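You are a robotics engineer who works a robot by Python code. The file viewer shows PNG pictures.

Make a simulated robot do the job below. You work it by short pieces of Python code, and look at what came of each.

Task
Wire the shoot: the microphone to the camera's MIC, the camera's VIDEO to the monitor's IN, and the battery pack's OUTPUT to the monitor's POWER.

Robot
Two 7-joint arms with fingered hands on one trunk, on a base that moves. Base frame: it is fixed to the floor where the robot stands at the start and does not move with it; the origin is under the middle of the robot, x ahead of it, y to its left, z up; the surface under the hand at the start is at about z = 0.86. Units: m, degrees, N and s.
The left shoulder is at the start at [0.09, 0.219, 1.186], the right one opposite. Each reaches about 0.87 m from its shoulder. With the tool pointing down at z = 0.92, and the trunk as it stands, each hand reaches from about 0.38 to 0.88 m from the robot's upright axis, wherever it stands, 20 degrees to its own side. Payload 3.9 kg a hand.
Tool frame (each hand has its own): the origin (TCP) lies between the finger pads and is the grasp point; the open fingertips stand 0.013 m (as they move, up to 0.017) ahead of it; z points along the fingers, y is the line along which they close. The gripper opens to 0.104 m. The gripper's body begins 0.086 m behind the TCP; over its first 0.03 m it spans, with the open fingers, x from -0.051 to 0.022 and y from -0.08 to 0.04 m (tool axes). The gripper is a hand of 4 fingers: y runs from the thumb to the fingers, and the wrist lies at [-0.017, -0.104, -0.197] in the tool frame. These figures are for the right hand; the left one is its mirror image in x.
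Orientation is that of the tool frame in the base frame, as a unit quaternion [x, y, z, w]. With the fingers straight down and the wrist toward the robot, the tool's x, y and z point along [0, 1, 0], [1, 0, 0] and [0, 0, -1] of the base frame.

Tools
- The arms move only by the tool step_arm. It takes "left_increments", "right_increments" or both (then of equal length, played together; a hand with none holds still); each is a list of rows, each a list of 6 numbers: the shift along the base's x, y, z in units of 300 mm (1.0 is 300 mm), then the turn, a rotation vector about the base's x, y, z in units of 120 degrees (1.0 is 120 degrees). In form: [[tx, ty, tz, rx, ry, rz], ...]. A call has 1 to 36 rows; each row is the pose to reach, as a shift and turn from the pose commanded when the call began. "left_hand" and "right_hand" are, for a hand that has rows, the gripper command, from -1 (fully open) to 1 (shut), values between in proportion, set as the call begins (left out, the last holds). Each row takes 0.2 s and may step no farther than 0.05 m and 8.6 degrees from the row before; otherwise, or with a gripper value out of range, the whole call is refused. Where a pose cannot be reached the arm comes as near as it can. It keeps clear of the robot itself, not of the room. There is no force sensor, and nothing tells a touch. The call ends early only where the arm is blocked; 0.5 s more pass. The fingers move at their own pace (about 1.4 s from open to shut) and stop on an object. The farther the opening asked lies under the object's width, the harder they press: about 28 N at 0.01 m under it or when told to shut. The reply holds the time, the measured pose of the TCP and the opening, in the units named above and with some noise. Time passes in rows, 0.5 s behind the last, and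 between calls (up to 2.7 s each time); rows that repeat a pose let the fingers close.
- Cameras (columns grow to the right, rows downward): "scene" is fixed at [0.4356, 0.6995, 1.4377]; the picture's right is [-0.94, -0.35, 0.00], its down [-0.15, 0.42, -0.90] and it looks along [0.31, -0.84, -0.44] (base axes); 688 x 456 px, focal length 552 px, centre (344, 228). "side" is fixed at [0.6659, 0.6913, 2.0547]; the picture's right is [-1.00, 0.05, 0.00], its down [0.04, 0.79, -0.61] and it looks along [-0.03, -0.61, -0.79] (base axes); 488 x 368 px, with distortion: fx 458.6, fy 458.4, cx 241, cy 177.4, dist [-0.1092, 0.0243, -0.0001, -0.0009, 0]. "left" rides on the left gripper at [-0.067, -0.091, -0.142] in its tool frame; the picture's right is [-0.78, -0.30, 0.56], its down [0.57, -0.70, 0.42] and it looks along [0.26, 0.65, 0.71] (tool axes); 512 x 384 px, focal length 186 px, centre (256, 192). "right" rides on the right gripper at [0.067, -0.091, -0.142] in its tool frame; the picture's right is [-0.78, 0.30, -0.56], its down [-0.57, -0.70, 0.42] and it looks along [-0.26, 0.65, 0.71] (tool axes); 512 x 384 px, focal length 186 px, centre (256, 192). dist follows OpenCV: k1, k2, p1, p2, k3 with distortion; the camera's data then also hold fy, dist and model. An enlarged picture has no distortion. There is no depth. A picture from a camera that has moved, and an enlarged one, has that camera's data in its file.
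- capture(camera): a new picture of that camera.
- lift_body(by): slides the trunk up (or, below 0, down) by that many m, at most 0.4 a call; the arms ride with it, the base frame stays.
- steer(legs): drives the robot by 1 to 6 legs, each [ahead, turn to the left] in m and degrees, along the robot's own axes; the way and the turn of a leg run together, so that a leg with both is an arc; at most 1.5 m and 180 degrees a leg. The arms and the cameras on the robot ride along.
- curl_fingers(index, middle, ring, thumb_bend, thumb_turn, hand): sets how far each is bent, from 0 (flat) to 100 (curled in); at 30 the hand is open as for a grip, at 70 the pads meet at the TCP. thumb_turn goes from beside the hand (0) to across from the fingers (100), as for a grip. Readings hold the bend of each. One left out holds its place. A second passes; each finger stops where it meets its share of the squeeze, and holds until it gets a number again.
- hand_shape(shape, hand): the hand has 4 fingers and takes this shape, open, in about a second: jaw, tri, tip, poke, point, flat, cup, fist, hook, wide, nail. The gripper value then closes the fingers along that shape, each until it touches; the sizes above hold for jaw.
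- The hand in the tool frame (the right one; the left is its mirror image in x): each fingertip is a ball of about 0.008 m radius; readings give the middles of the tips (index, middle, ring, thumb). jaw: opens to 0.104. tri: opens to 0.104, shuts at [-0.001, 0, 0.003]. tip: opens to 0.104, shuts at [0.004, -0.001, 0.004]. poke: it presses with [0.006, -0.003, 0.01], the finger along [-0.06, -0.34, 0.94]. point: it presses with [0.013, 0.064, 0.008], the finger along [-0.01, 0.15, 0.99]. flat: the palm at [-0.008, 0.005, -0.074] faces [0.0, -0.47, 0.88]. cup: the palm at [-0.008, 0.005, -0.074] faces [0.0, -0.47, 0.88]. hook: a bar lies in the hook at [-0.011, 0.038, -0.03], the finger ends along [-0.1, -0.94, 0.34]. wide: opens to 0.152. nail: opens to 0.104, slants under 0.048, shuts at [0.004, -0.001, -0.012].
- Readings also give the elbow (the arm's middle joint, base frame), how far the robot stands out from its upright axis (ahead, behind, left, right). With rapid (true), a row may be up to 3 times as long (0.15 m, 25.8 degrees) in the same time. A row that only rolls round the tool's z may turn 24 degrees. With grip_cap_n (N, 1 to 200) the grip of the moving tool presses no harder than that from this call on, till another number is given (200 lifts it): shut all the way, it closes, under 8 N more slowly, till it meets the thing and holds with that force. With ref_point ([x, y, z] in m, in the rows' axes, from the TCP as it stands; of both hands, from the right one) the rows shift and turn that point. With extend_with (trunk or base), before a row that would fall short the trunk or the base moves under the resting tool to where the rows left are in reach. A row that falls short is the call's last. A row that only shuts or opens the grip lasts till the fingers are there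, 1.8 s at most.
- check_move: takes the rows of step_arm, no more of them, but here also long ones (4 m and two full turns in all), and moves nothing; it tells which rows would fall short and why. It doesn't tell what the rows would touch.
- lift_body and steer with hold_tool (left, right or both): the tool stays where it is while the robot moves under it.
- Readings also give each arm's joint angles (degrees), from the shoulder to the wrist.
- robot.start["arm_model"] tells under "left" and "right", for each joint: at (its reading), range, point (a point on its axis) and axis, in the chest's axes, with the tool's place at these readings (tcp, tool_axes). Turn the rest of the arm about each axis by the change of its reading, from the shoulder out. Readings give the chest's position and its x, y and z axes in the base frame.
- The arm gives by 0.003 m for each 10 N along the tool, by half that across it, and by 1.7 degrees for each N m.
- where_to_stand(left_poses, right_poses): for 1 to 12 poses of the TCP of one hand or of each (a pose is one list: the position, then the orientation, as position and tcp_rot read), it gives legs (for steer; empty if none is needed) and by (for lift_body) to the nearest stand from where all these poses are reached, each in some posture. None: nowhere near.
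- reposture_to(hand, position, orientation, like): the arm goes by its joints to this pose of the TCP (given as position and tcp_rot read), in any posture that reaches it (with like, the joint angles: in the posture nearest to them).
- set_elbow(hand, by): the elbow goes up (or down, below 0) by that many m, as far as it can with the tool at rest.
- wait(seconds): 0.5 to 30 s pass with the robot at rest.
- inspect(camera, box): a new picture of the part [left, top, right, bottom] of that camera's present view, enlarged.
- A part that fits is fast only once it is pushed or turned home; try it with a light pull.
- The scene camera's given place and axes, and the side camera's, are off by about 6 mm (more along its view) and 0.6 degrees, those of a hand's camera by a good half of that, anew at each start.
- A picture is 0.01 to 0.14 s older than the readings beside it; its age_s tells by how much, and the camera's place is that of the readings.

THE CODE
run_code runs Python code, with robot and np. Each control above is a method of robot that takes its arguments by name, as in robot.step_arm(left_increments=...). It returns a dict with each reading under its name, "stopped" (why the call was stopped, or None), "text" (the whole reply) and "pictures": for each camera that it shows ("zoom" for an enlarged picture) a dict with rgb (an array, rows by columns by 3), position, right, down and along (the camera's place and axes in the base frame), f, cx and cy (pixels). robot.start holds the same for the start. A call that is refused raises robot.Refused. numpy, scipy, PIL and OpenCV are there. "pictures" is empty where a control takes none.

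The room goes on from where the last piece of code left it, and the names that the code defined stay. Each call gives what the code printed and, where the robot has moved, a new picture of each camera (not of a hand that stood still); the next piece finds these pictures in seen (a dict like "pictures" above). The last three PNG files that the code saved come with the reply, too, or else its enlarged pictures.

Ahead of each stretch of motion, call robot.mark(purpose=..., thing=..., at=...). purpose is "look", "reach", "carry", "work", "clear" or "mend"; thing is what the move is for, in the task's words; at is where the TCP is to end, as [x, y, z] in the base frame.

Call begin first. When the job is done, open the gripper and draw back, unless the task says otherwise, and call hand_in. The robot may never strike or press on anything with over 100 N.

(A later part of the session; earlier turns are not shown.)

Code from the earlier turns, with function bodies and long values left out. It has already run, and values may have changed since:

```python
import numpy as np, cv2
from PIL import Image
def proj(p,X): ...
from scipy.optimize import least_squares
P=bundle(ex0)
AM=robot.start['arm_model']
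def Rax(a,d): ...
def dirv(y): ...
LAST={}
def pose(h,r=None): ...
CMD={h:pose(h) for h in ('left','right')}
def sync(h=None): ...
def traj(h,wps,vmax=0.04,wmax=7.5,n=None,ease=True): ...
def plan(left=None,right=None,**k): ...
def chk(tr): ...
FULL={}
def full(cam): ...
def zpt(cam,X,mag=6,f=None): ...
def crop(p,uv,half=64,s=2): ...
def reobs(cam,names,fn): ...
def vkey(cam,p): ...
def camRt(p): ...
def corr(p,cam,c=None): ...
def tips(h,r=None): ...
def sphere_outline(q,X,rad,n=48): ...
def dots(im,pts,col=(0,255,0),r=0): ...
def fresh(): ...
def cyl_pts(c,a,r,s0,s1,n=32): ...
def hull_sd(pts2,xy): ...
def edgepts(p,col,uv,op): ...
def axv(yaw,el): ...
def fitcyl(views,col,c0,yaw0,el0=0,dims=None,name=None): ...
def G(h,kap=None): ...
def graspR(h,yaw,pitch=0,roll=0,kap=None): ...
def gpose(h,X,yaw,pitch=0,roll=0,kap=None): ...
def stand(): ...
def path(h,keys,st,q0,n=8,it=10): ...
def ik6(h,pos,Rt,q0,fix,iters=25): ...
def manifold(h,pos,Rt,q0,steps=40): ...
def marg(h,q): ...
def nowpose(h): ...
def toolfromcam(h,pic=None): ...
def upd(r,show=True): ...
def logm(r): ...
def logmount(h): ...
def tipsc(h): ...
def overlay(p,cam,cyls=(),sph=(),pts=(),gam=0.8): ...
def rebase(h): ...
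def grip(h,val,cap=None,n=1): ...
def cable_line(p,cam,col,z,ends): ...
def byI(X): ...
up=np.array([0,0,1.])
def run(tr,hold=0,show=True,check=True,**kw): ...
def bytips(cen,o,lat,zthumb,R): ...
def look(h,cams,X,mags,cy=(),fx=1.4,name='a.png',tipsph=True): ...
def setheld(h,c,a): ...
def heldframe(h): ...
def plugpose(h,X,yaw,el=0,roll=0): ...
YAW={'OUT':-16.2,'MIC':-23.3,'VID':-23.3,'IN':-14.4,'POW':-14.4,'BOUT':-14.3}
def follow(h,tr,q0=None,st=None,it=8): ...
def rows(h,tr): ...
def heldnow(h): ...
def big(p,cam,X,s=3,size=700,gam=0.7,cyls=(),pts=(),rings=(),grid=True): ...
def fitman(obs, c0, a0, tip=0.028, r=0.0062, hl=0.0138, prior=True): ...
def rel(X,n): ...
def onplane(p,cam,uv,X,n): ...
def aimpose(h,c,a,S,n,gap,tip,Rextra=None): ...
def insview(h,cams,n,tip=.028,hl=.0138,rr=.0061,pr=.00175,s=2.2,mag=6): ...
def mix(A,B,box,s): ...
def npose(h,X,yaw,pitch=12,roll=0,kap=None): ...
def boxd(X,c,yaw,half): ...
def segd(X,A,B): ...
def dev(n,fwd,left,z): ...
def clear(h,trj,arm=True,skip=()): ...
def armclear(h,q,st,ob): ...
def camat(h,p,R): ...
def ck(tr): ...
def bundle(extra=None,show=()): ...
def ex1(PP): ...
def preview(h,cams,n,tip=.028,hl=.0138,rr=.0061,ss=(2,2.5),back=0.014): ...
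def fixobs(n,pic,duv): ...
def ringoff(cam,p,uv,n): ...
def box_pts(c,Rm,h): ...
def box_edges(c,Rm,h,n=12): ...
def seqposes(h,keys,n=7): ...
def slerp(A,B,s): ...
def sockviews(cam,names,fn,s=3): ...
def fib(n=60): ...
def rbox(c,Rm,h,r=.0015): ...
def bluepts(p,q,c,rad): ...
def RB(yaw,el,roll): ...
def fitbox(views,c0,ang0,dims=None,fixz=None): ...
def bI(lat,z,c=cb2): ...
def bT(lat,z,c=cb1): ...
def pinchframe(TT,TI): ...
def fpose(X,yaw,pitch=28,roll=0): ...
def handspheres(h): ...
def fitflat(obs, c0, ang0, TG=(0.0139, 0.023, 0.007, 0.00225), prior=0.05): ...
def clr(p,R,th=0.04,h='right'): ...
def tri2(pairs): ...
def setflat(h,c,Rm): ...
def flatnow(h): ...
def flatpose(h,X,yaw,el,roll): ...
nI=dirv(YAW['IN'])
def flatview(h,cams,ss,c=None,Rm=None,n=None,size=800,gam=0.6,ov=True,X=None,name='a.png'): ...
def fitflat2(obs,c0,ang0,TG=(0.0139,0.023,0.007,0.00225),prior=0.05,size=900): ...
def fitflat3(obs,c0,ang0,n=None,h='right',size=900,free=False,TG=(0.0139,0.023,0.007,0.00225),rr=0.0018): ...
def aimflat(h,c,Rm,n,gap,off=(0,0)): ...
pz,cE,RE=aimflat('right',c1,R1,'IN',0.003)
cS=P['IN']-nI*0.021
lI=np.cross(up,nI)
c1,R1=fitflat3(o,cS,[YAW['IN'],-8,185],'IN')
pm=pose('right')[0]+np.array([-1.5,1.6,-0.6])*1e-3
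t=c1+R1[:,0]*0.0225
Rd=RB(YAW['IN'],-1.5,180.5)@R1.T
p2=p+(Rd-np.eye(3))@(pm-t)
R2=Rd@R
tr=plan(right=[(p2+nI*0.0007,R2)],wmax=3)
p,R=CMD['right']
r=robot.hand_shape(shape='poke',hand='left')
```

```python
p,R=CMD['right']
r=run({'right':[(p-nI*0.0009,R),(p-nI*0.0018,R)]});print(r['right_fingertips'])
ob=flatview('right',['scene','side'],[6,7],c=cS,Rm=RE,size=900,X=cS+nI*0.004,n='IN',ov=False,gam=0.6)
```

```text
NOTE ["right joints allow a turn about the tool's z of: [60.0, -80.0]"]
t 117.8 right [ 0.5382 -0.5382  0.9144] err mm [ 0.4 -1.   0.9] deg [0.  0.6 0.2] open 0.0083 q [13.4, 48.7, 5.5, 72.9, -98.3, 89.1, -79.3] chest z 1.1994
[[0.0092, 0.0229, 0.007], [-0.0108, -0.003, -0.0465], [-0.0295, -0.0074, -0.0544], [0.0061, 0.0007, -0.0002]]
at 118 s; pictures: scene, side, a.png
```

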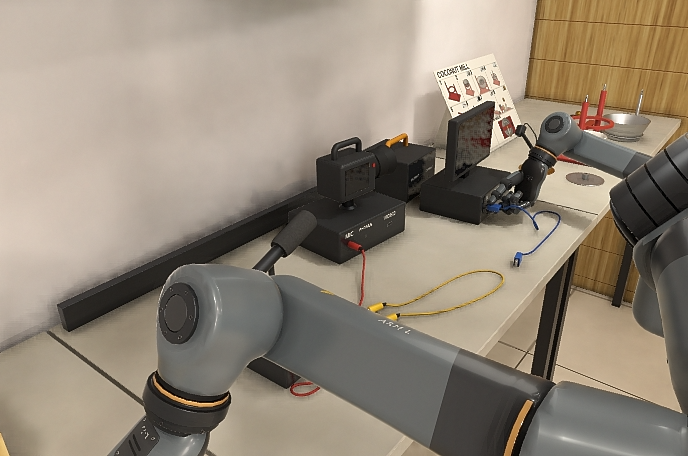

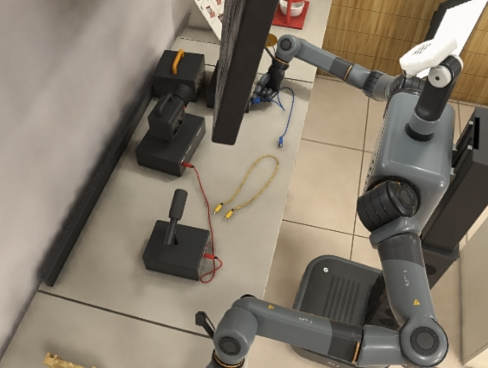

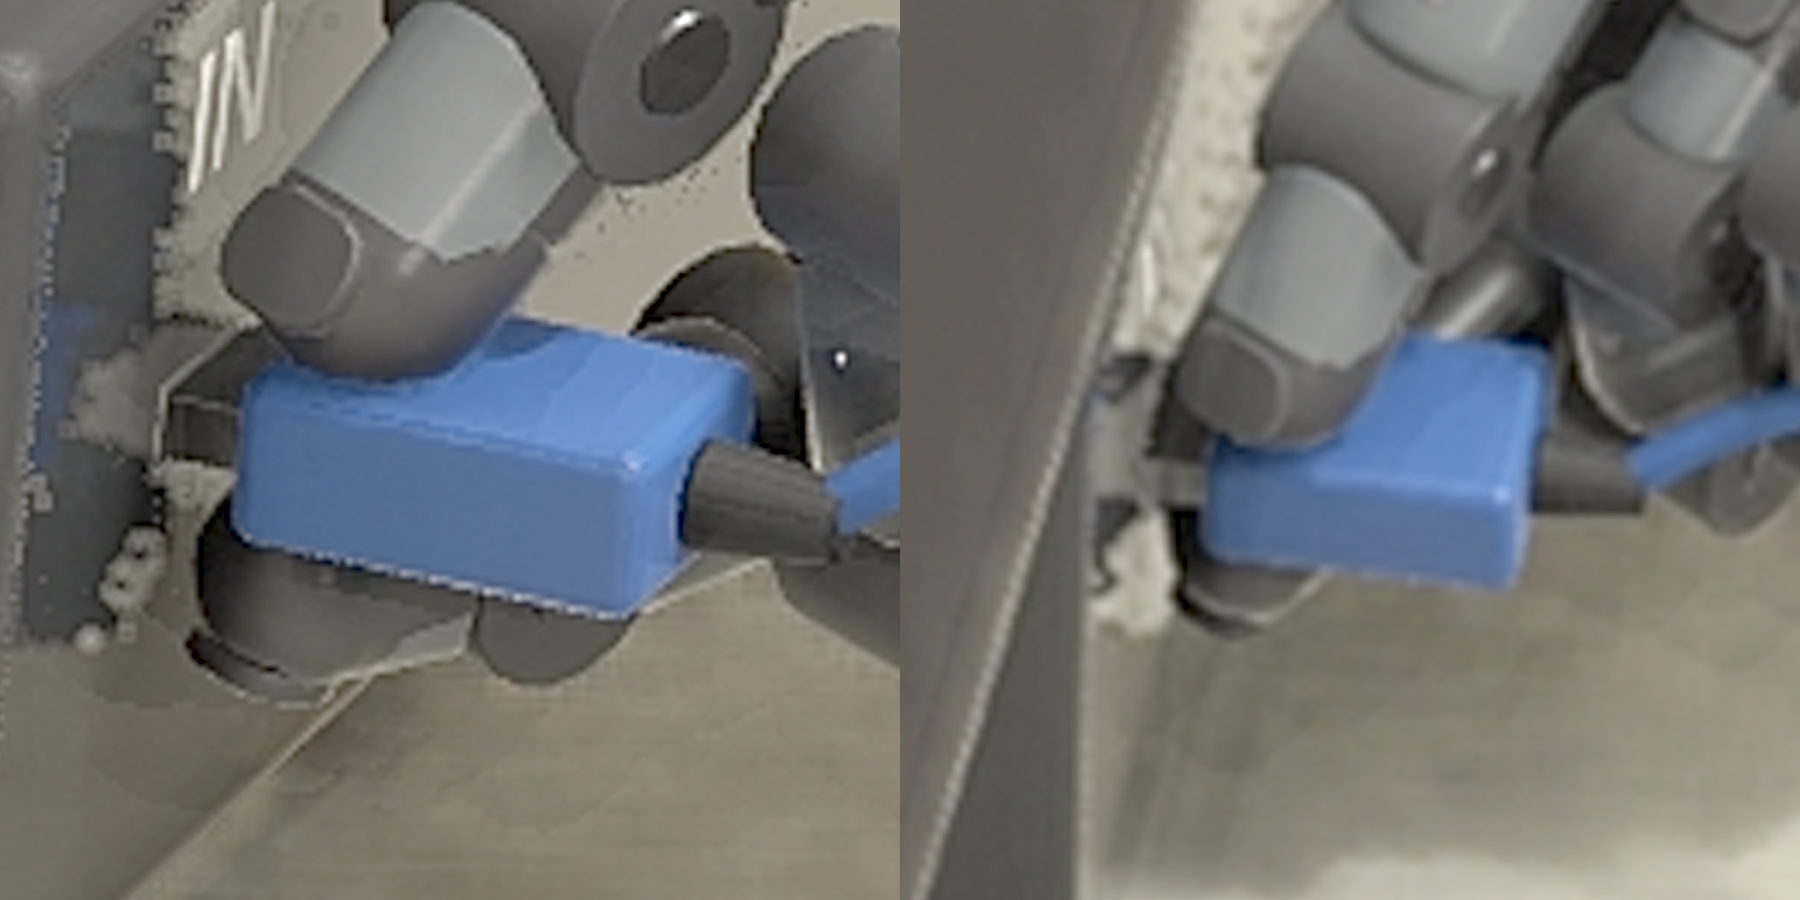

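```python
p,R=CMD['right']
robot.mark(purpose='mend',thing='blue video plug: pinch anew at its back',at=[float(x) for x in p-nI*0.027])
r=robot.curl_fingers(index=53,thumb_bend=73,hand='right');upd(r,False)
print(r['right_fingertips'],r['right_bend'],r['right_opening'])
ob=flatview('right',['scene','side'],[6,7],c=cS,Rm=RE,size=900,X=cS+nI*0.004,n='IN',ov=False,gam=0.6)
```

```text
[[0.0083, 0.0288, 0.0041], [-0.0108, -0.003, -0.0465], [-0.0295, -0.0074, -0.0544], [0.0034, -0.004, 0.0004]] [53.0, 93.0, 95.0, 73.0, 100.0] 0.0186
at 119 s; pictures: scene, right, side, a.png
```

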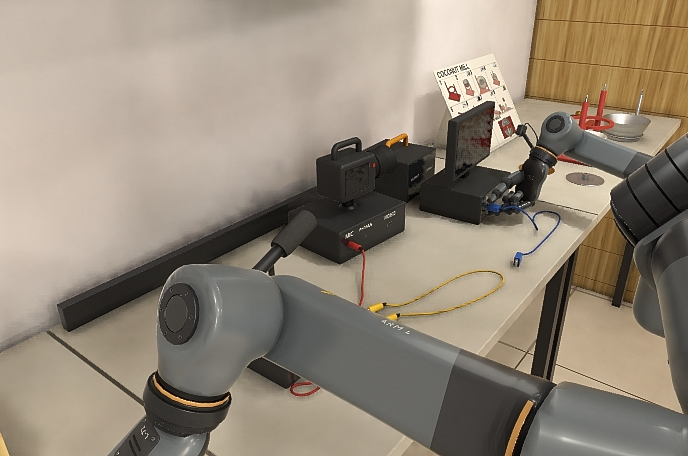

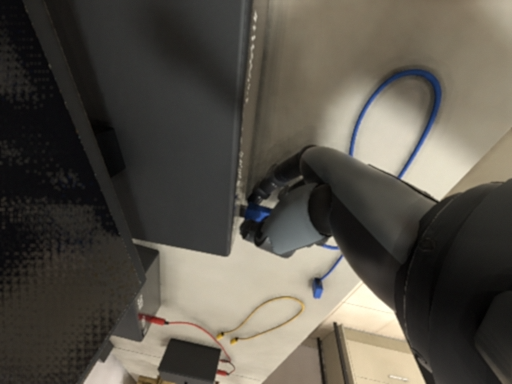

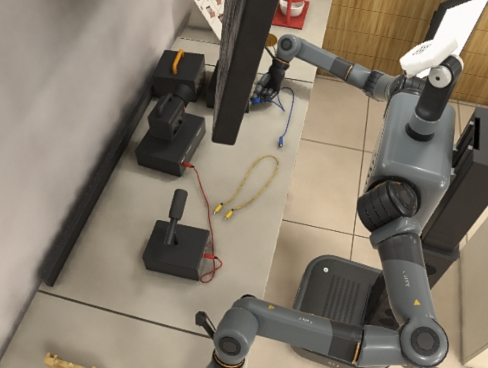

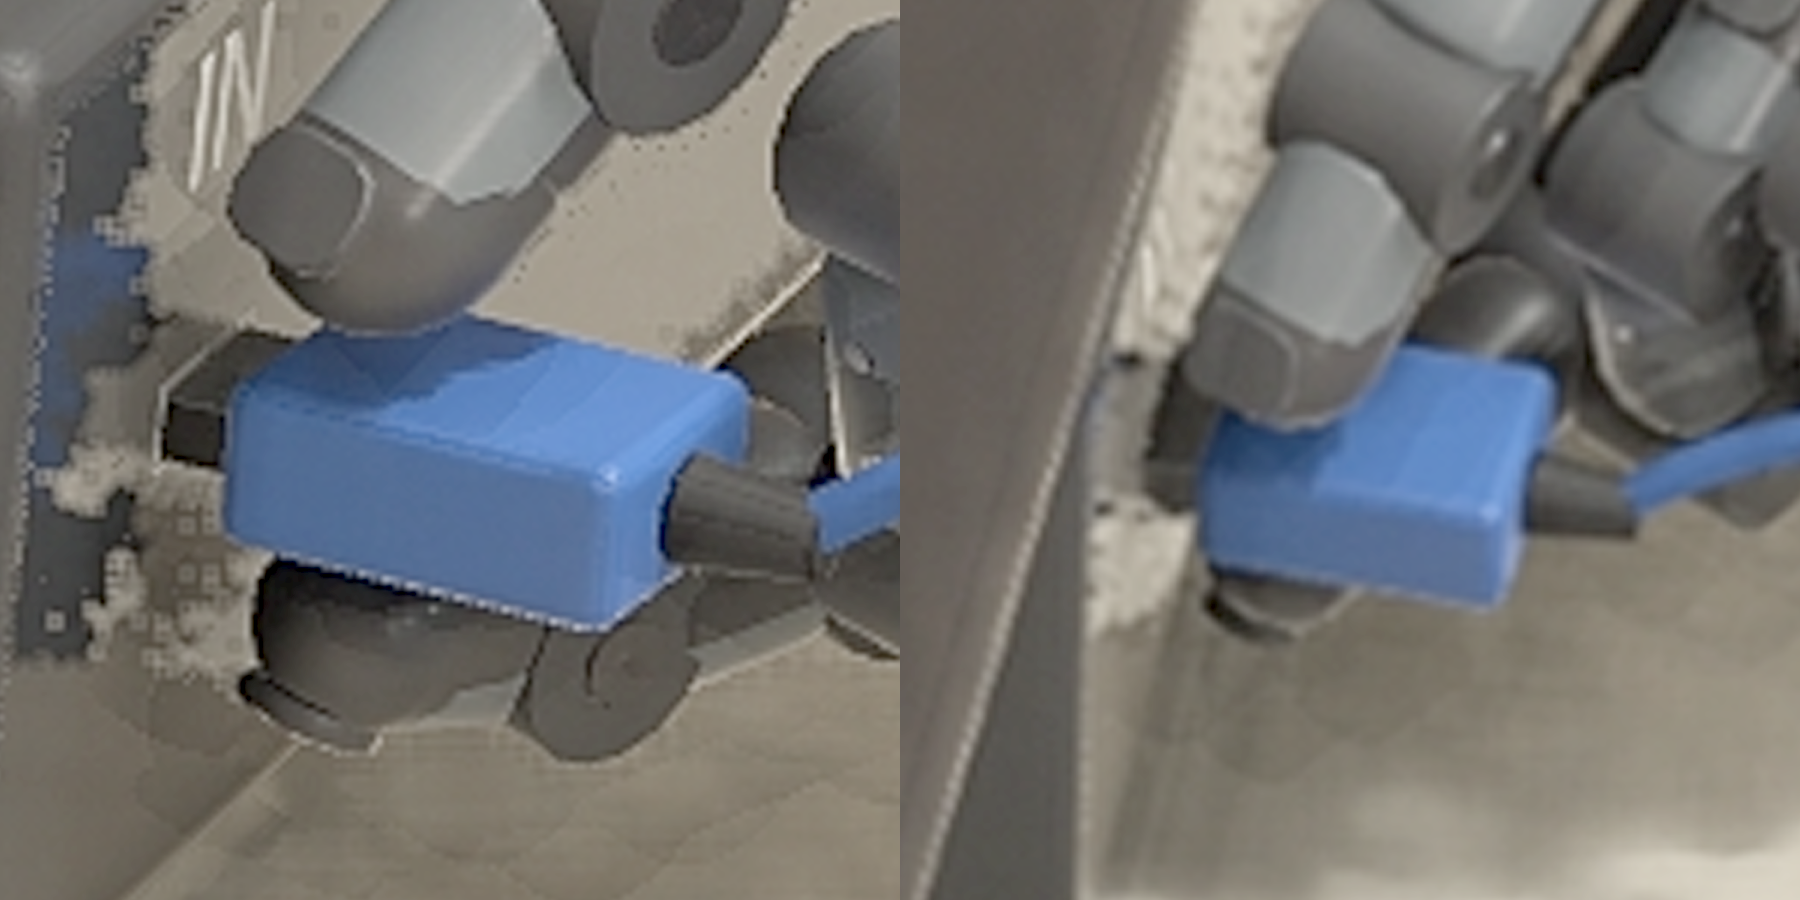

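```python
o=[ob[0]+({'edge':[(229,430),(225,510),(260,548),(420,588),(590,629),(650,597),(748,420),(725,372),(600,344),(500,321),(270,363)],
   'lines':[((0,-10.1,-5.2),0,[(270,403),(595,472)])]},),
   ob[1]+({'edge':[(1200,490),(1198,540),(1240,572),(1370,590),(1480,606),(1515,560),(1555,400),(1525,362),(1430,346)]},)]
c1,R1=fitflat3(o,cS,[YAW['IN'],0,180],'IN')
# true tip centres from the two fixed cameras
def tipfit(obs,X0,r):
    Q=[(corr(p,cam),np.array([f(x[0]%900,x[1]%900) for x in pts])) for cam,p,f,pts in obs]
    def res(x):
        X=X0+x*1e-3;out=[]
        for q,e in Q:
            k=q['f']/((X-q['position'])@q['along'])/1000;out+=list(np.linalg.norm(e-proj(q,X),axis=1)/k-r*1e3)
        return np.r_[out,x*0.08]
    s=least_squares(res,np.ones(3)*.01);print('shift',s.x.round(1),s.fun.round(2));return X0+s.x*1e-3
T=tipsc('right');print([rel(t,'IN') for t in T[[0,3]]],rel(c1,'IN'))
Tt=tipfit([ob[0]+([(275,272),(320,318),(380,332),(450,320)],),ob[1]+([(1225,412),(1285,430),(1345,410)],)],T[3],.008);print(rel(Tt,'IN'))
Ti=tipfit([ob[0]+([(258,580),(252,625),(268,668)],),ob[1]+([(1212,575),(1235,605),(1275,618)],)],T[0],.0068);print(rel(Ti,'IN'))
print(pose('right')[0]-CMD['right'][0],toolfromcam('right')[0]-CMD['right'][0])
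```

```text
[ 0.533  -0.5369  0.9   ] [-18.2  -1.9 179.2] camshift [ 0.  0. -0.] dims [0.   0.01 0.01] 
res [-0.16 -0.28 -0.16 -0.04  0.03  0.37  0.27  0.07  0.03  0.03  0.12 -0.03
 -0.3   0.14  0.39  0.43  0.17  0.01 -0.33 -0.03  0.01  0.09  0.03  0.04
  0.02  0.    0.   -0.    0.04  0.05  0.07]
sd [0.1  0.35 0.22 1.14 0.85 0.76]
tip rel [3.  0.7 0.1]
[array([-10.8,  -5.7, -13.9]), array([-11.8,   1.7,  18.6])] [-19.9   2.2   0.9]
shift [ 0.5  4.7 -0.5] [-0.32 -0.21 -0.24  0.44  0.68  0.02 -0.23  0.04  0.38 -0.04]
[-12.5   6.4  18.2]
shift [ 0.6  3.  -0.7] [-0.03 -0.06 -0.21  0.15  0.21 -0.06  0.05  0.24 -0.06]
[-11.   -2.6 -14.6]
[-0.0013 -0.0014  0.0006] [-0.0006 -0.0009  0.0006]
at 119 s; pictures: none, as the robot has not moved
```

```python
ob3=flatview('right',['right'],[1.6],c=c1,Rm=R1,size=900,X=c1,n='IN',ov=True,gam=0.6)
```

```text
at 119 s; pictures: a.png
```

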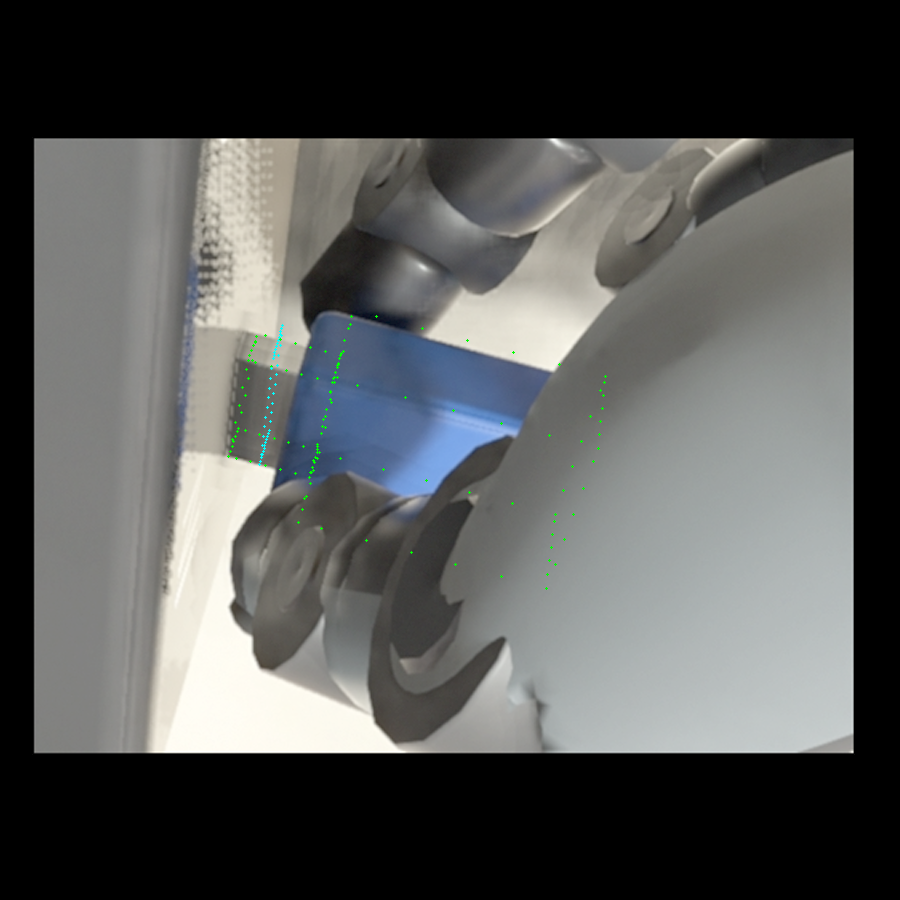

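```python
o3=o+[ob3[0]+({'edge':[(345,312),(450,342),(540,369),(305,345),(280,450)],'tongue':[(260,334),(290,343),(250,460)],'lines':[((0,10.1,-5.2),0,[(340,385),(510,428)])]},)]
c1,R1=fitflat3(o3,c1,[-18,-2,180],'IN')
def tipfit2(obs,X0,r,shift):
    Q=[]
    for cam,p,f,pts in obs:
        q=dict(corr(p,cam))
        if cam in('left','right'): q['position']=np.array(q['position'])+shift
        Q.append((q,np.array([f(x[0]%900,x[1]%900) for x in pts])))
    def res(x):
        X=X0+x*1e-3;out=[]
        for q,e in Q:
            k=q['f']/((X-q['position'])@q['along'])/1000;out+=list(np.linalg.norm(e-proj(q,X),axis=1)/k-r*1e3)
        return np.r_[out,x*0.08]
    s=least_squares(res,np.ones(3)*.01);print('shift',s.x.round(1),s.fun.round(2));return X0+s.x*1e-3
```

```text
[ 0.533  -0.5369  0.9   ] [-18.6  -2.2 178.9] camshift [-3.4  1.6 -0.6] dims [0.   0.01 0.01] 
res [-0.18 -0.27 -0.2  -0.07  0.03  0.39  0.25  0.03 -0.01  0.01  0.15 -0.07
 -0.32  0.1   0.38  0.44  0.16 -0.01 -0.31 -0.07 -0.    0.06  0.27  0.12
 -0.15  0.12 -0.09 -0.05 -0.1  -0.06  0.26  0.05 -0.   -0.   -0.   -0.34
  0.16 -0.06  0.04  0.06  0.07]
sd [0.09 0.34 0.21 0.54 0.5  0.71]
tip rel [ 3.   0.5 -0. ]
at 119 s; pictures: none, as the robot has not moved
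```

```python
sh=np.array([-3.4,1.6,-0.6])*1e-3
Tt=tipfit2([ob[0]+([(275,272),(320,318),(380,332),(450,320)],),ob[1]+([(1225,412),(1285,430),(1345,410)],),ob3[0]+([(232,565),(243,522),(275,489)],)],T[3],.008,sh);print('thumb',rel(Tt,'IN'),rel(T[3],'IN'))
Ti=tipfit2([ob[0]+([(258,580),(252,625),(268,668)],),ob[1]+([(1212,575),(1235,605),(1275,618)],),ob3[0]+([(301,295),(306,325)],)],T[0],.0068,sh);print('index',rel(Ti,'IN'),rel(T[0],'IN'))
p,R=toolfromcam('right')
print('in tool',R.T@(Tt-p),R.T@(Ti-p))
# closed-on-boot tips (tool frame, by readings)
TTb=np.array([0.0052,0.0015,-0.0008]);TIb=np.array([0.0088,0.0195,0.0068])
print([rel(p+R@t,'IN') for t in (TTb,TIb)])
```

```text
shift [ 0.8  3.6 -1.2] [-0.53 -0.44 -0.41  0.39  0.68  0.28  0.2   0.27  0.13  0.18  0.06  0.28
 -0.09]
thumb [-11.9   5.3  17.5] [-11.8   1.7  18.6]
shift [ 0.5  2.6 -1.1] [ 0.14  0.   -0.25  0.17  0.21 -0.08 -0.13 -0.09  0.04  0.21 -0.09]
index [-10.9  -3.  -15. ] [-10.8  -5.7 -13.9]
in tool [ 0.0014 -0.0037  0.0037] [0.0068 0.0293 0.0066]
[array([-11.7,  -1.6,  13.7]), array([-7.6, -1.5, -5.7])]
at 119 s; pictures: none, as the robot has not moved
```

```python
def wrel(n,s,l,z): v=dirv(YAW[n]);return P[n]+(v*s+np.cross(up,v)*l+up*z)*1e-3
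p,R=CMD['right']
tnow=wrel('IN',-11.8,1.4,12.6);tgoal=wrel('IN',-38.8,3.3,12.3)
Rd=Rax(lI,10)
pm=toolfromcam('right')[0]+lI*0.003-up*0.0011
p2=p+(tgoal-tnow)+(Rd-np.eye(3))@(pm-tnow);R2=Rd@R
print(rel(tgoal+Rd@(wrel('IN',-7.6,1.5,-6.8)-tnow),'IN'),clr(p2+nI*0.008,R2,0.03))
r=run(plan(right=[(p2,R2)],vmax=0.008,wmax=4))
print(r['right_fingertips'])
cB=wrel('IN',-30,3,1)
ob=flatview('right',['scene','side','right'],[5,6,1.6],c=c1,Rm=R1,size=900,X=cB,n='IN',ov=False,gam=0.6)
```

```text
[-38.    3.4  -7.5] {'monbox': [(0.02, 6), (0.023, 5), (0.025, 4)], 'table': [(0.013, 3), (0.016, 2), (0.017, 4)]}
NOTE ["right joints allow a turn about the tool's z of: [60.0, -90.0]"]
t 121.4 right [ 0.5118 -0.5297  0.9152] err mm [-0.6 -1.   1.4] deg [-0.   0.4  0.3] open 0.0186 q [13.8, 50.9, 4.7, 73.9, -99.1, 97.2, -73.0] chest z 1.1998
[[0.0083, 0.0288, 0.0041], [-0.0108, -0.003, -0.0465], [-0.0295, -0.0074, -0.0544], [0.0034, -0.004, 0.0004]]
at 121 s; pictures: scene, right, side, a.png
```

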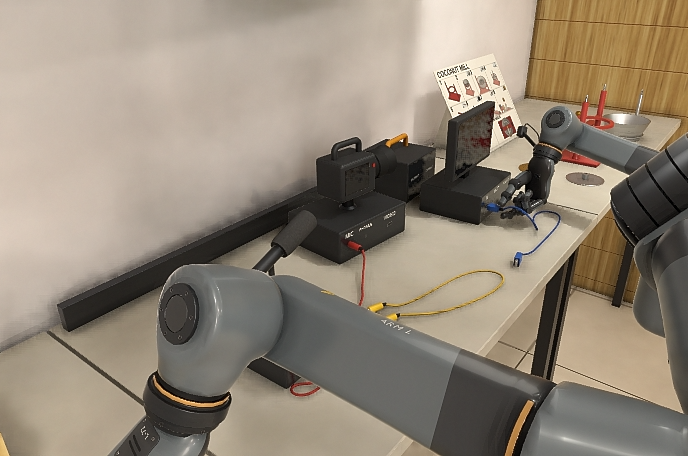

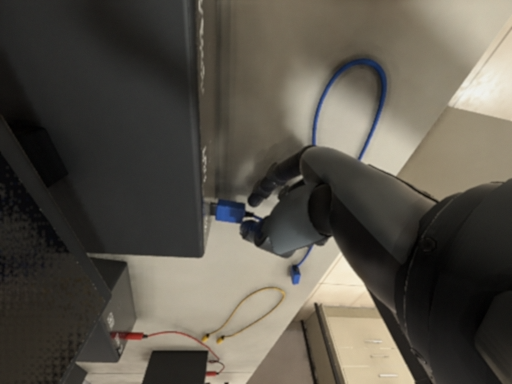

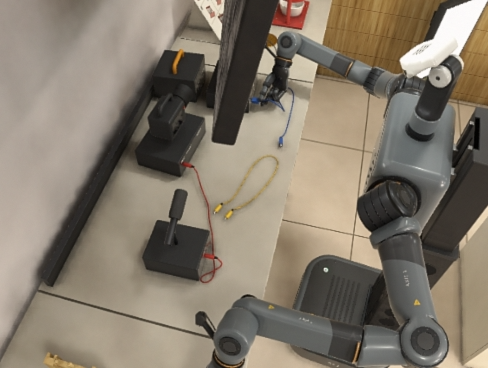

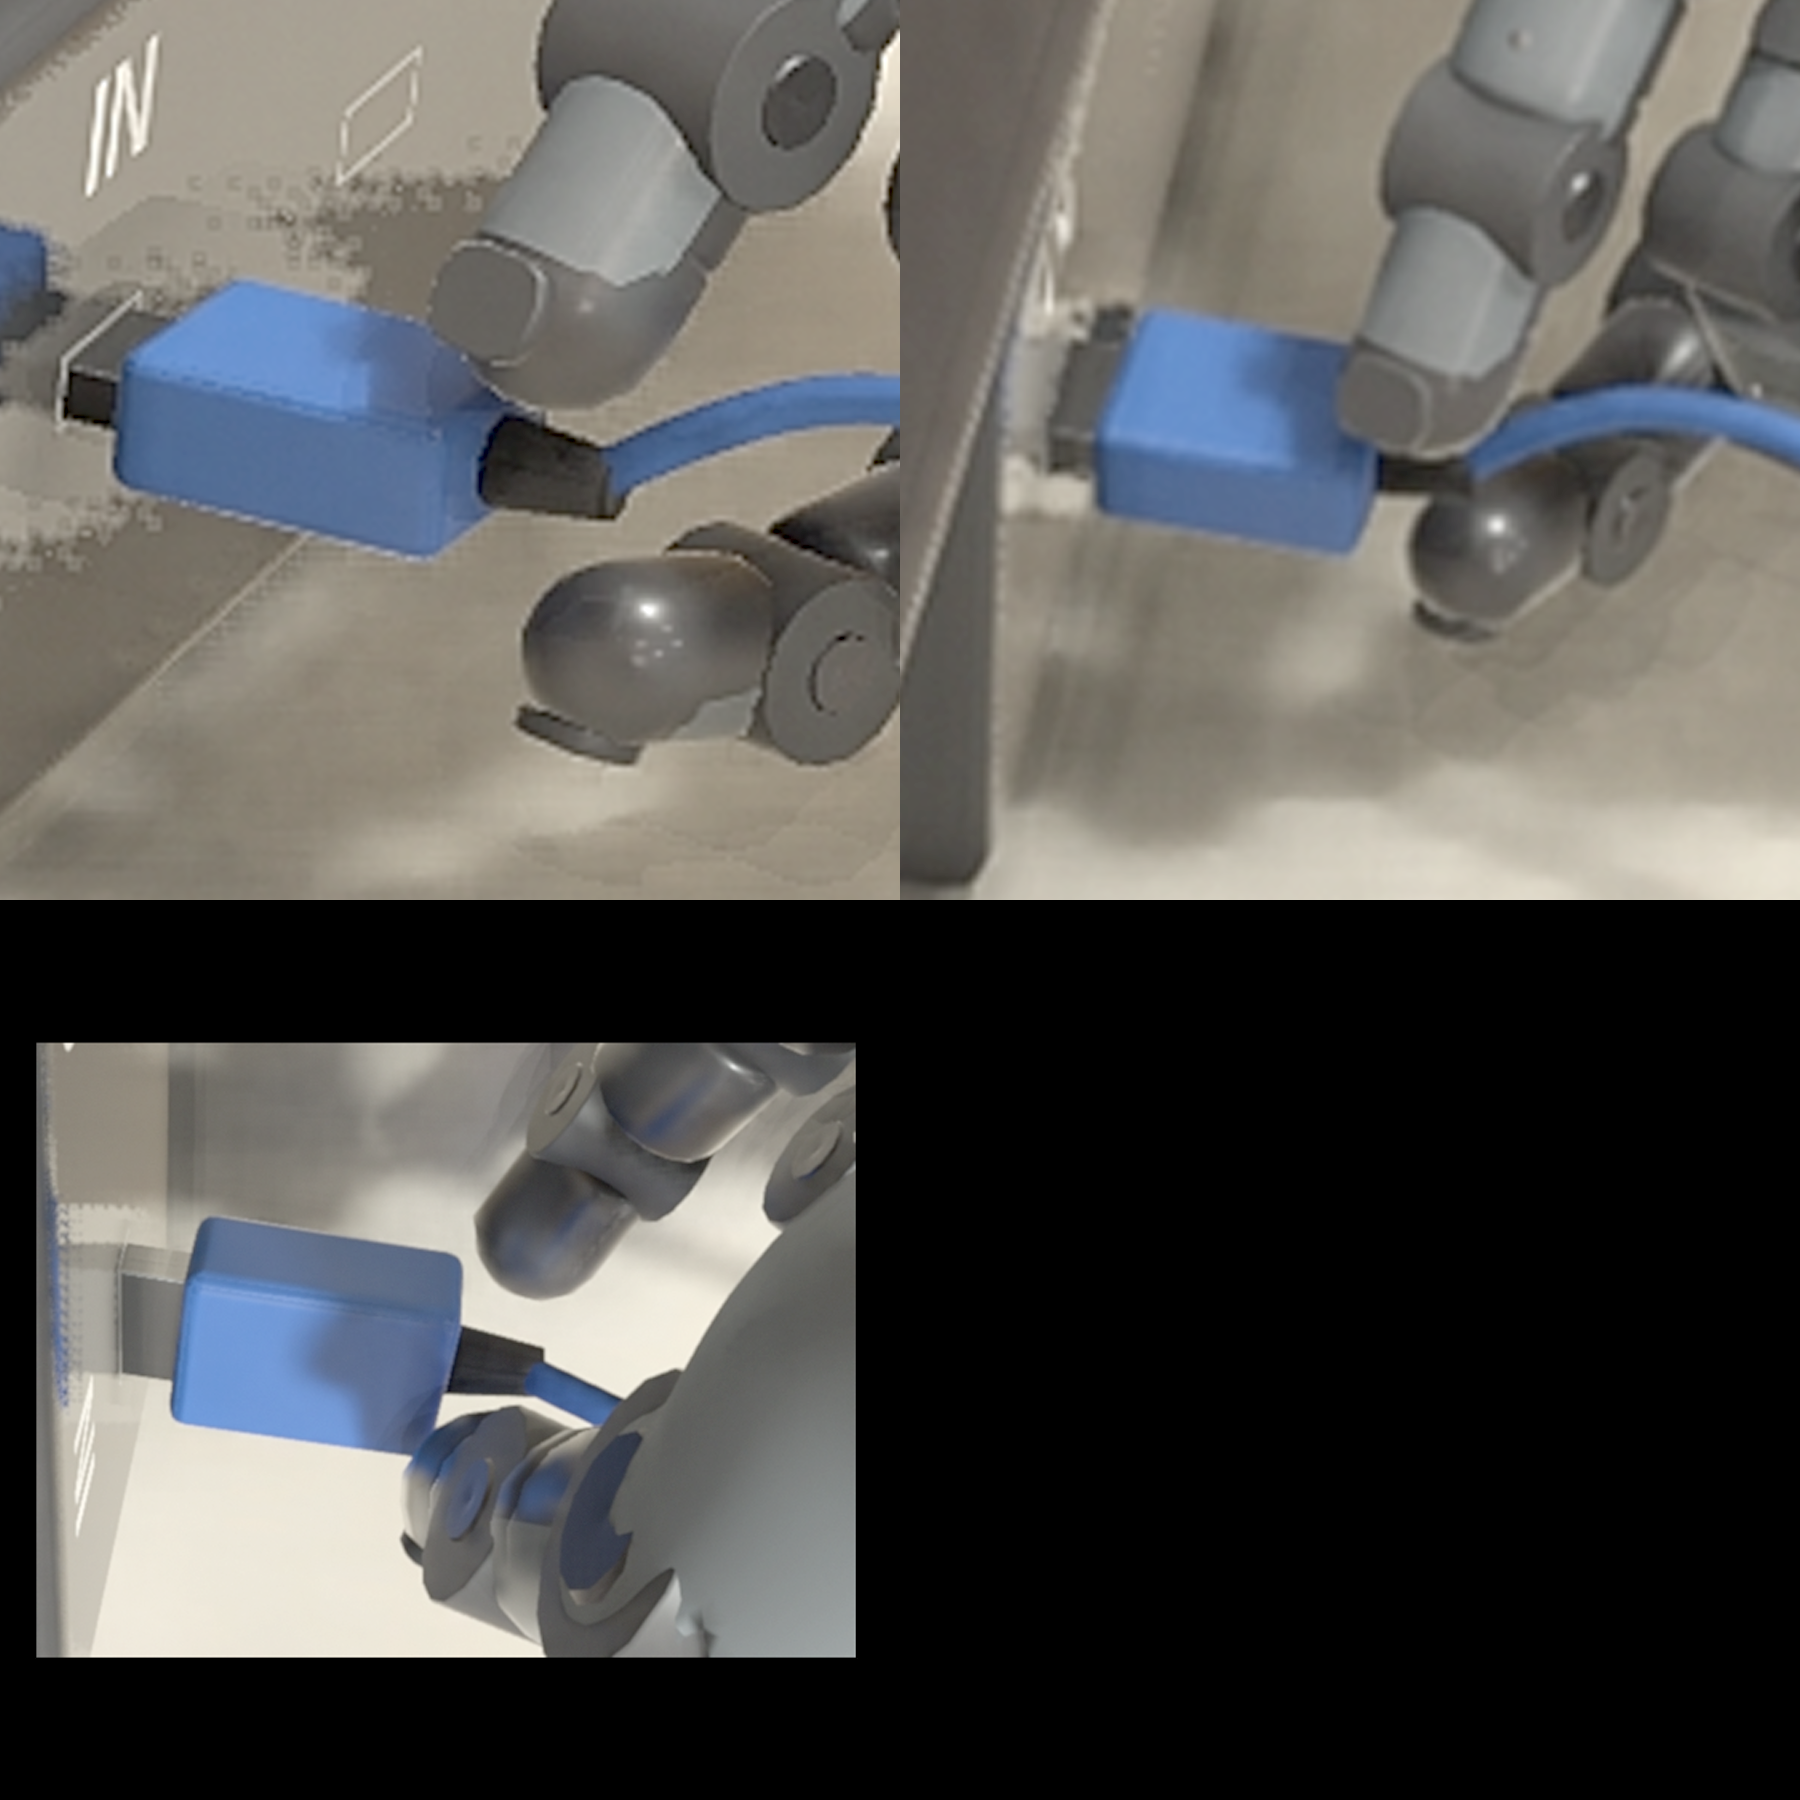

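```python
o=[ob[0]+({'edge':[(119,400),(113,460),(150,497),(290,529),(415,557),(470,526),(260,282),(380,311),(150,340),(205,298)]},),
   ob[1]+({'edge':[(1098,450),(1098,495),(1130,521),(1240,537),(1335,552),(1367,515),(1180,313),(1300,334),(1120,360)]},),
   ob[2]+({'edge':[(230,1219),(340,1236),(440,1251),(462,1290),(442,1400),(390,1451),(290,1437),(195,1423),(176,1370),(194,1260)]},)]
c1,R1=fitflat3(o,c1,[-18,-2,180],'IN');print(rel(c1,'IN'),'boot',rel(c1-R1[:,0]*0.0185,'IN'))
```

```text
[ 0.5333 -0.5373  0.8999] [-17.9  -2.1 178.9] camshift [-3.6  0.5 -0.7] dims [-0.   -0.01 -0.  ] 
res [-0.4  -0.25  0.03 -0.01 -0.08  0.13  0.21  0.05  0.04  0.02 -0.14 -0.04
  0.07 -0.04 -0.02 -0.41 -0.18 -0.44  0.43 -0.07 -0.08 -0.04  0.08  0.06
 -0.04 -0.04 -0.12  0.28 -0.1   0.01 -0.01 -0.   -0.36  0.05 -0.07 -0.03
 -0.09 -0.03]
sd [0.1  0.34 0.22 0.55 0.53 0.82]
tip rel [ 3.4  0.5 -0.2]
[-19.5   1.9   0.7] boot [-38.    3.    1.4]
at 121 s; pictures: none, as the robot has not moved
```

```python
sh=np.array([-3.6,0.5,-0.7])*1e-3;T=tipsc('right')
Tt=tipfit2([ob[0]+([(478,372),(520,400),(570,408),(625,392)],),ob[1]+([(1360,437),(1420,456),(1475,442)],),ob[2]+([(403,1490),(412,1452),(445,1420)],)],T[3],.008,sh);print('thumb',rel(Tt,'IN'),rel(T[3],'IN'))
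Ti=tipfit2([ob[0]+([(523,640),(535,600),(570,572),(535,690)],),ob[1]+([(1410,550),(1422,515),(1425,590)],),ob[2]+([(476,1220),(485,1268),(540,1299),(580,1282)],)],T[0],.0068,sh);print('index',rel(Ti,'IN'),rel(T[0],'IN'))
p,R=toolfromcam('right')
print('closed', rel(Tt+R@(TTb-np.array(LAST['right_fingertips'][3])),'IN'),rel(Ti+R@(TIb-np.array(LAST['right_fingertips'][0])),'IN'))
```

```text
shift [ 0.5  3.2 -2.9] [-0.72 -0.73 -0.31  0.59  0.98  0.17  0.46  0.25  0.28  0.14  0.04  0.25
 -0.23]
thumb [-37.7   6.9  16.2] [-37.4   3.7  19.1]
shift [-0.6  2.1 -1.5] [-0.07  0.09 -0.1  -0.17  0.07 -0.2   0.01  0.42 -0.03  0.06  0.13 -0.05
  0.17 -0.12]
index [-42.9  -1.8 -14.6] [-41.8  -3.7 -13.2]
closed [-38.4   3.6  11.3] [-38.4   2.4  -7.1]
at 121 s; pictures: none, as the robot has not moved
```

```python
r=robot.curl_fingers(index=70,thumb_bend=75,hand='right');upd(r,False)
print(r['right_fingertips'],r['right_bend'],r['right_opening'])
ob=flatview('right',['scene','side','right'],[5,6,1.6],c=c1,Rm=R1,size=900,X=cB,n='IN',ov=False,gam=0.6)
```

```text
[[0.0078, 0.0141, 0.0067], [-0.0108, -0.003, -0.0465], [-0.0295, -0.0074, -0.0544], [0.005, -0.003, 0.0008]] [61.0, 93.0, 95.0, 73.0, 100.0] 0.0043
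at 123 s; pictures: scene, right, side, a.png
```

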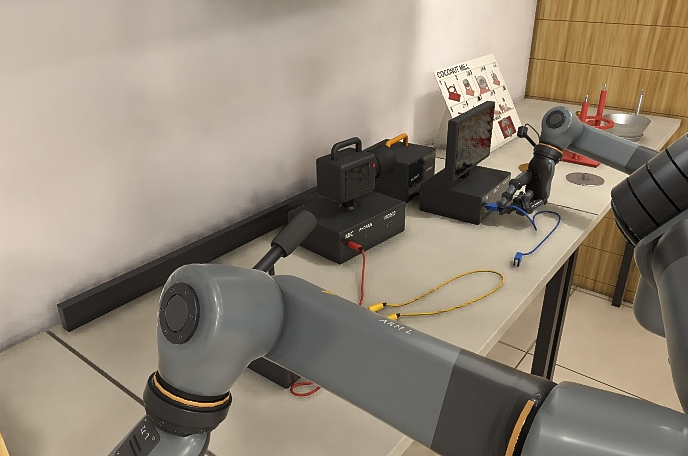

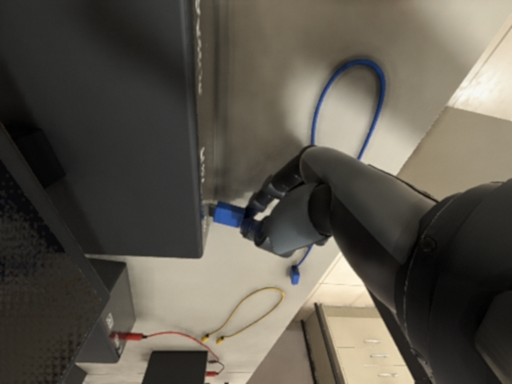

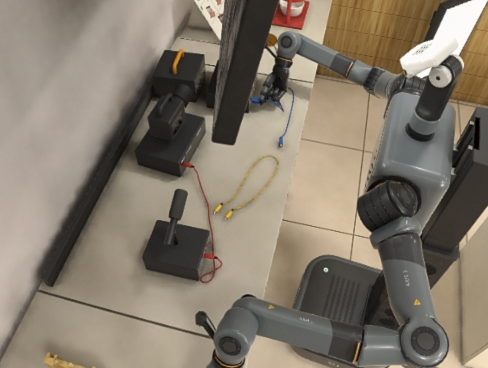

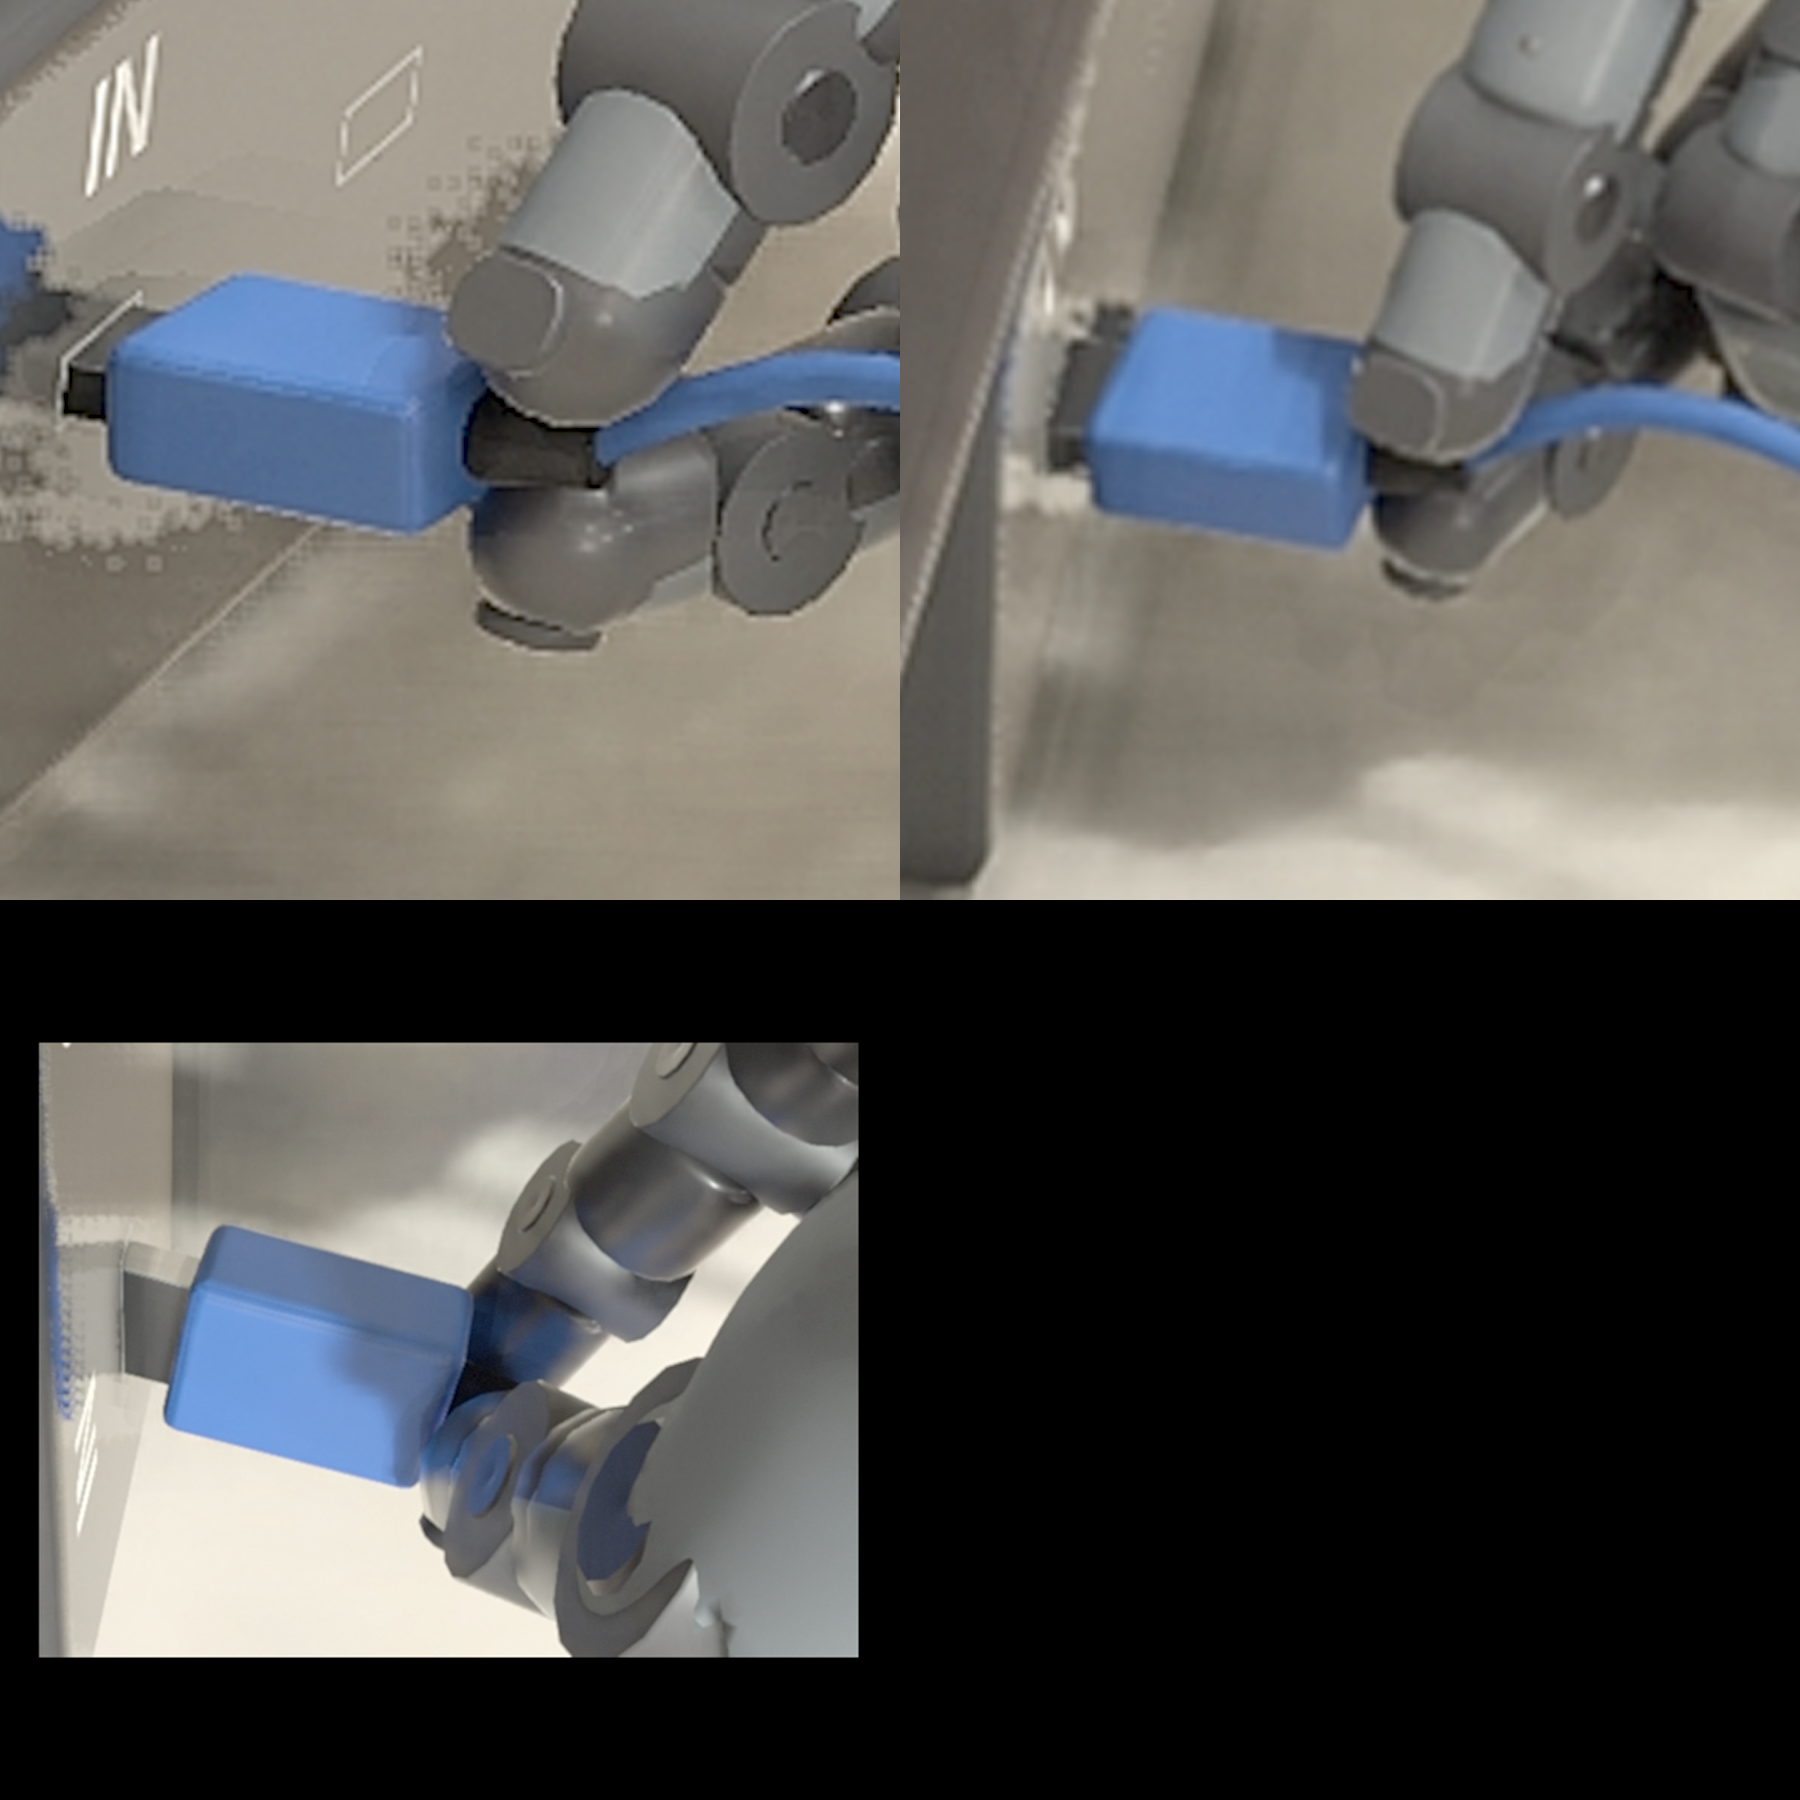

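```python
o=[ob[0]+({'edge':[(109,385),(109,450),(140,486),(270,510),(395,532),(450,516),(265,275),(400,303),(140,327),(200,291)]},),
   ob[1]+({'edge':[(1089,445),(1093,495),(1125,520),(1230,535),(1325,549),(1360,510),(1185,310),(1310,332),(1113,365)]},),
   ob[2]+({'edge':[(240,1228),(350,1259),(450,1287),(472,1330),(440,1425),(390,1485),(290,1459),(190,1432),(170,1380),(198,1270)]},)]
c1,R1=fitflat3(o,c1,[-20,-4,180],'IN');bt=rel(c1-R1[:,0]*0.0195,'IN');print(rel(c1,'IN'),'boot',bt)
```

```text
[ 0.5338 -0.5357  0.9018] [-23.   -6.5 178.2] camshift [-2.9  1.  -1. ] dims [ 0.   -0.01 -0.  ] 
res [-0.52 -0.45  0.03 -0.07 -0.26  0.47  0.07 -0.16  0.33  0.21 -0.23  0.01
  0.34  0.13 -0.01 -0.47 -0.14 -0.36  0.62 -0.03 -0.14 -0.23  0.34 -0.03
 -0.07 -0.09 -0.21  0.22  0.12  0.01  0.03  0.04 -0.29  0.1  -0.1   0.04
 -0.13 -0.  ]
sd [0.1  0.34 0.22 0.57 0.5  0.79]
tip rel [ 3.1  0.1 -0. ]
[-19.5   3.5   2.6] boot [-38.6   6.4   4.8]
at 123 s; pictures: none, as the robot has not moved
```

```python
p,R=CMD['right'];pm=pose('right')[0]+lI*0.003-up*0.0012
t=c1+R1[:,0]*0.0215
Rd=RB(YAW['IN'],0,179)@R1.T
p2=p+(Rd-np.eye(3))@(pm-t);R2=Rd@R;pI2=p2.copy()
print(clr(p2+nI*0.006,R2,0.05))
robot.mark(purpose='work',thing='blue video plug into the monitor IN',at=[float(x) for x in p2+nI*0.012])
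tr=plan(right=[(p2+nI*0.001,R2)],wmax=3.5);tr['right']+=[(p2+nI*d,R2) for d in (0.003,0.005,0.0065,0.008)]
r=run(tr);print(r['right_fingertips'],r['right_opening'])
cB=wrel('IN',-24,0,0)
ob=flatview('right',['scene','side','right'],[5,6,1.6],c=c1,Rm=R1,size=900,X=cB,n='IN',ov=False,gam=0.6)
```

```text
{'monbox': [(0.024, 4), (0.025, 6), (0.025, 5)], 'table': [(0.007, 3), (0.009, 2), (0.013, 4)]}
NOTE ["right joints allow a turn about the tool's z of: [50.0, -80.0]"]
t 125.0 right [ 0.5126 -0.5386  0.9087] err mm [-4.3 -1.3  0.3] deg [0.  0.5 0.1] open 0.0065 q [16.1, 50.4, 3.7, 67.7, -98.0, 96.3, -87.4] chest z 1.2005
[[0.0089, 0.0128, 0.0064], [-0.0108, -0.003, -0.0465], [-0.0295, -0.0074, -0.0544], [0.0021, -0.0068, 0.0008]] 0.0065
at 125 s; pictures: scene, right, side, a.png
```

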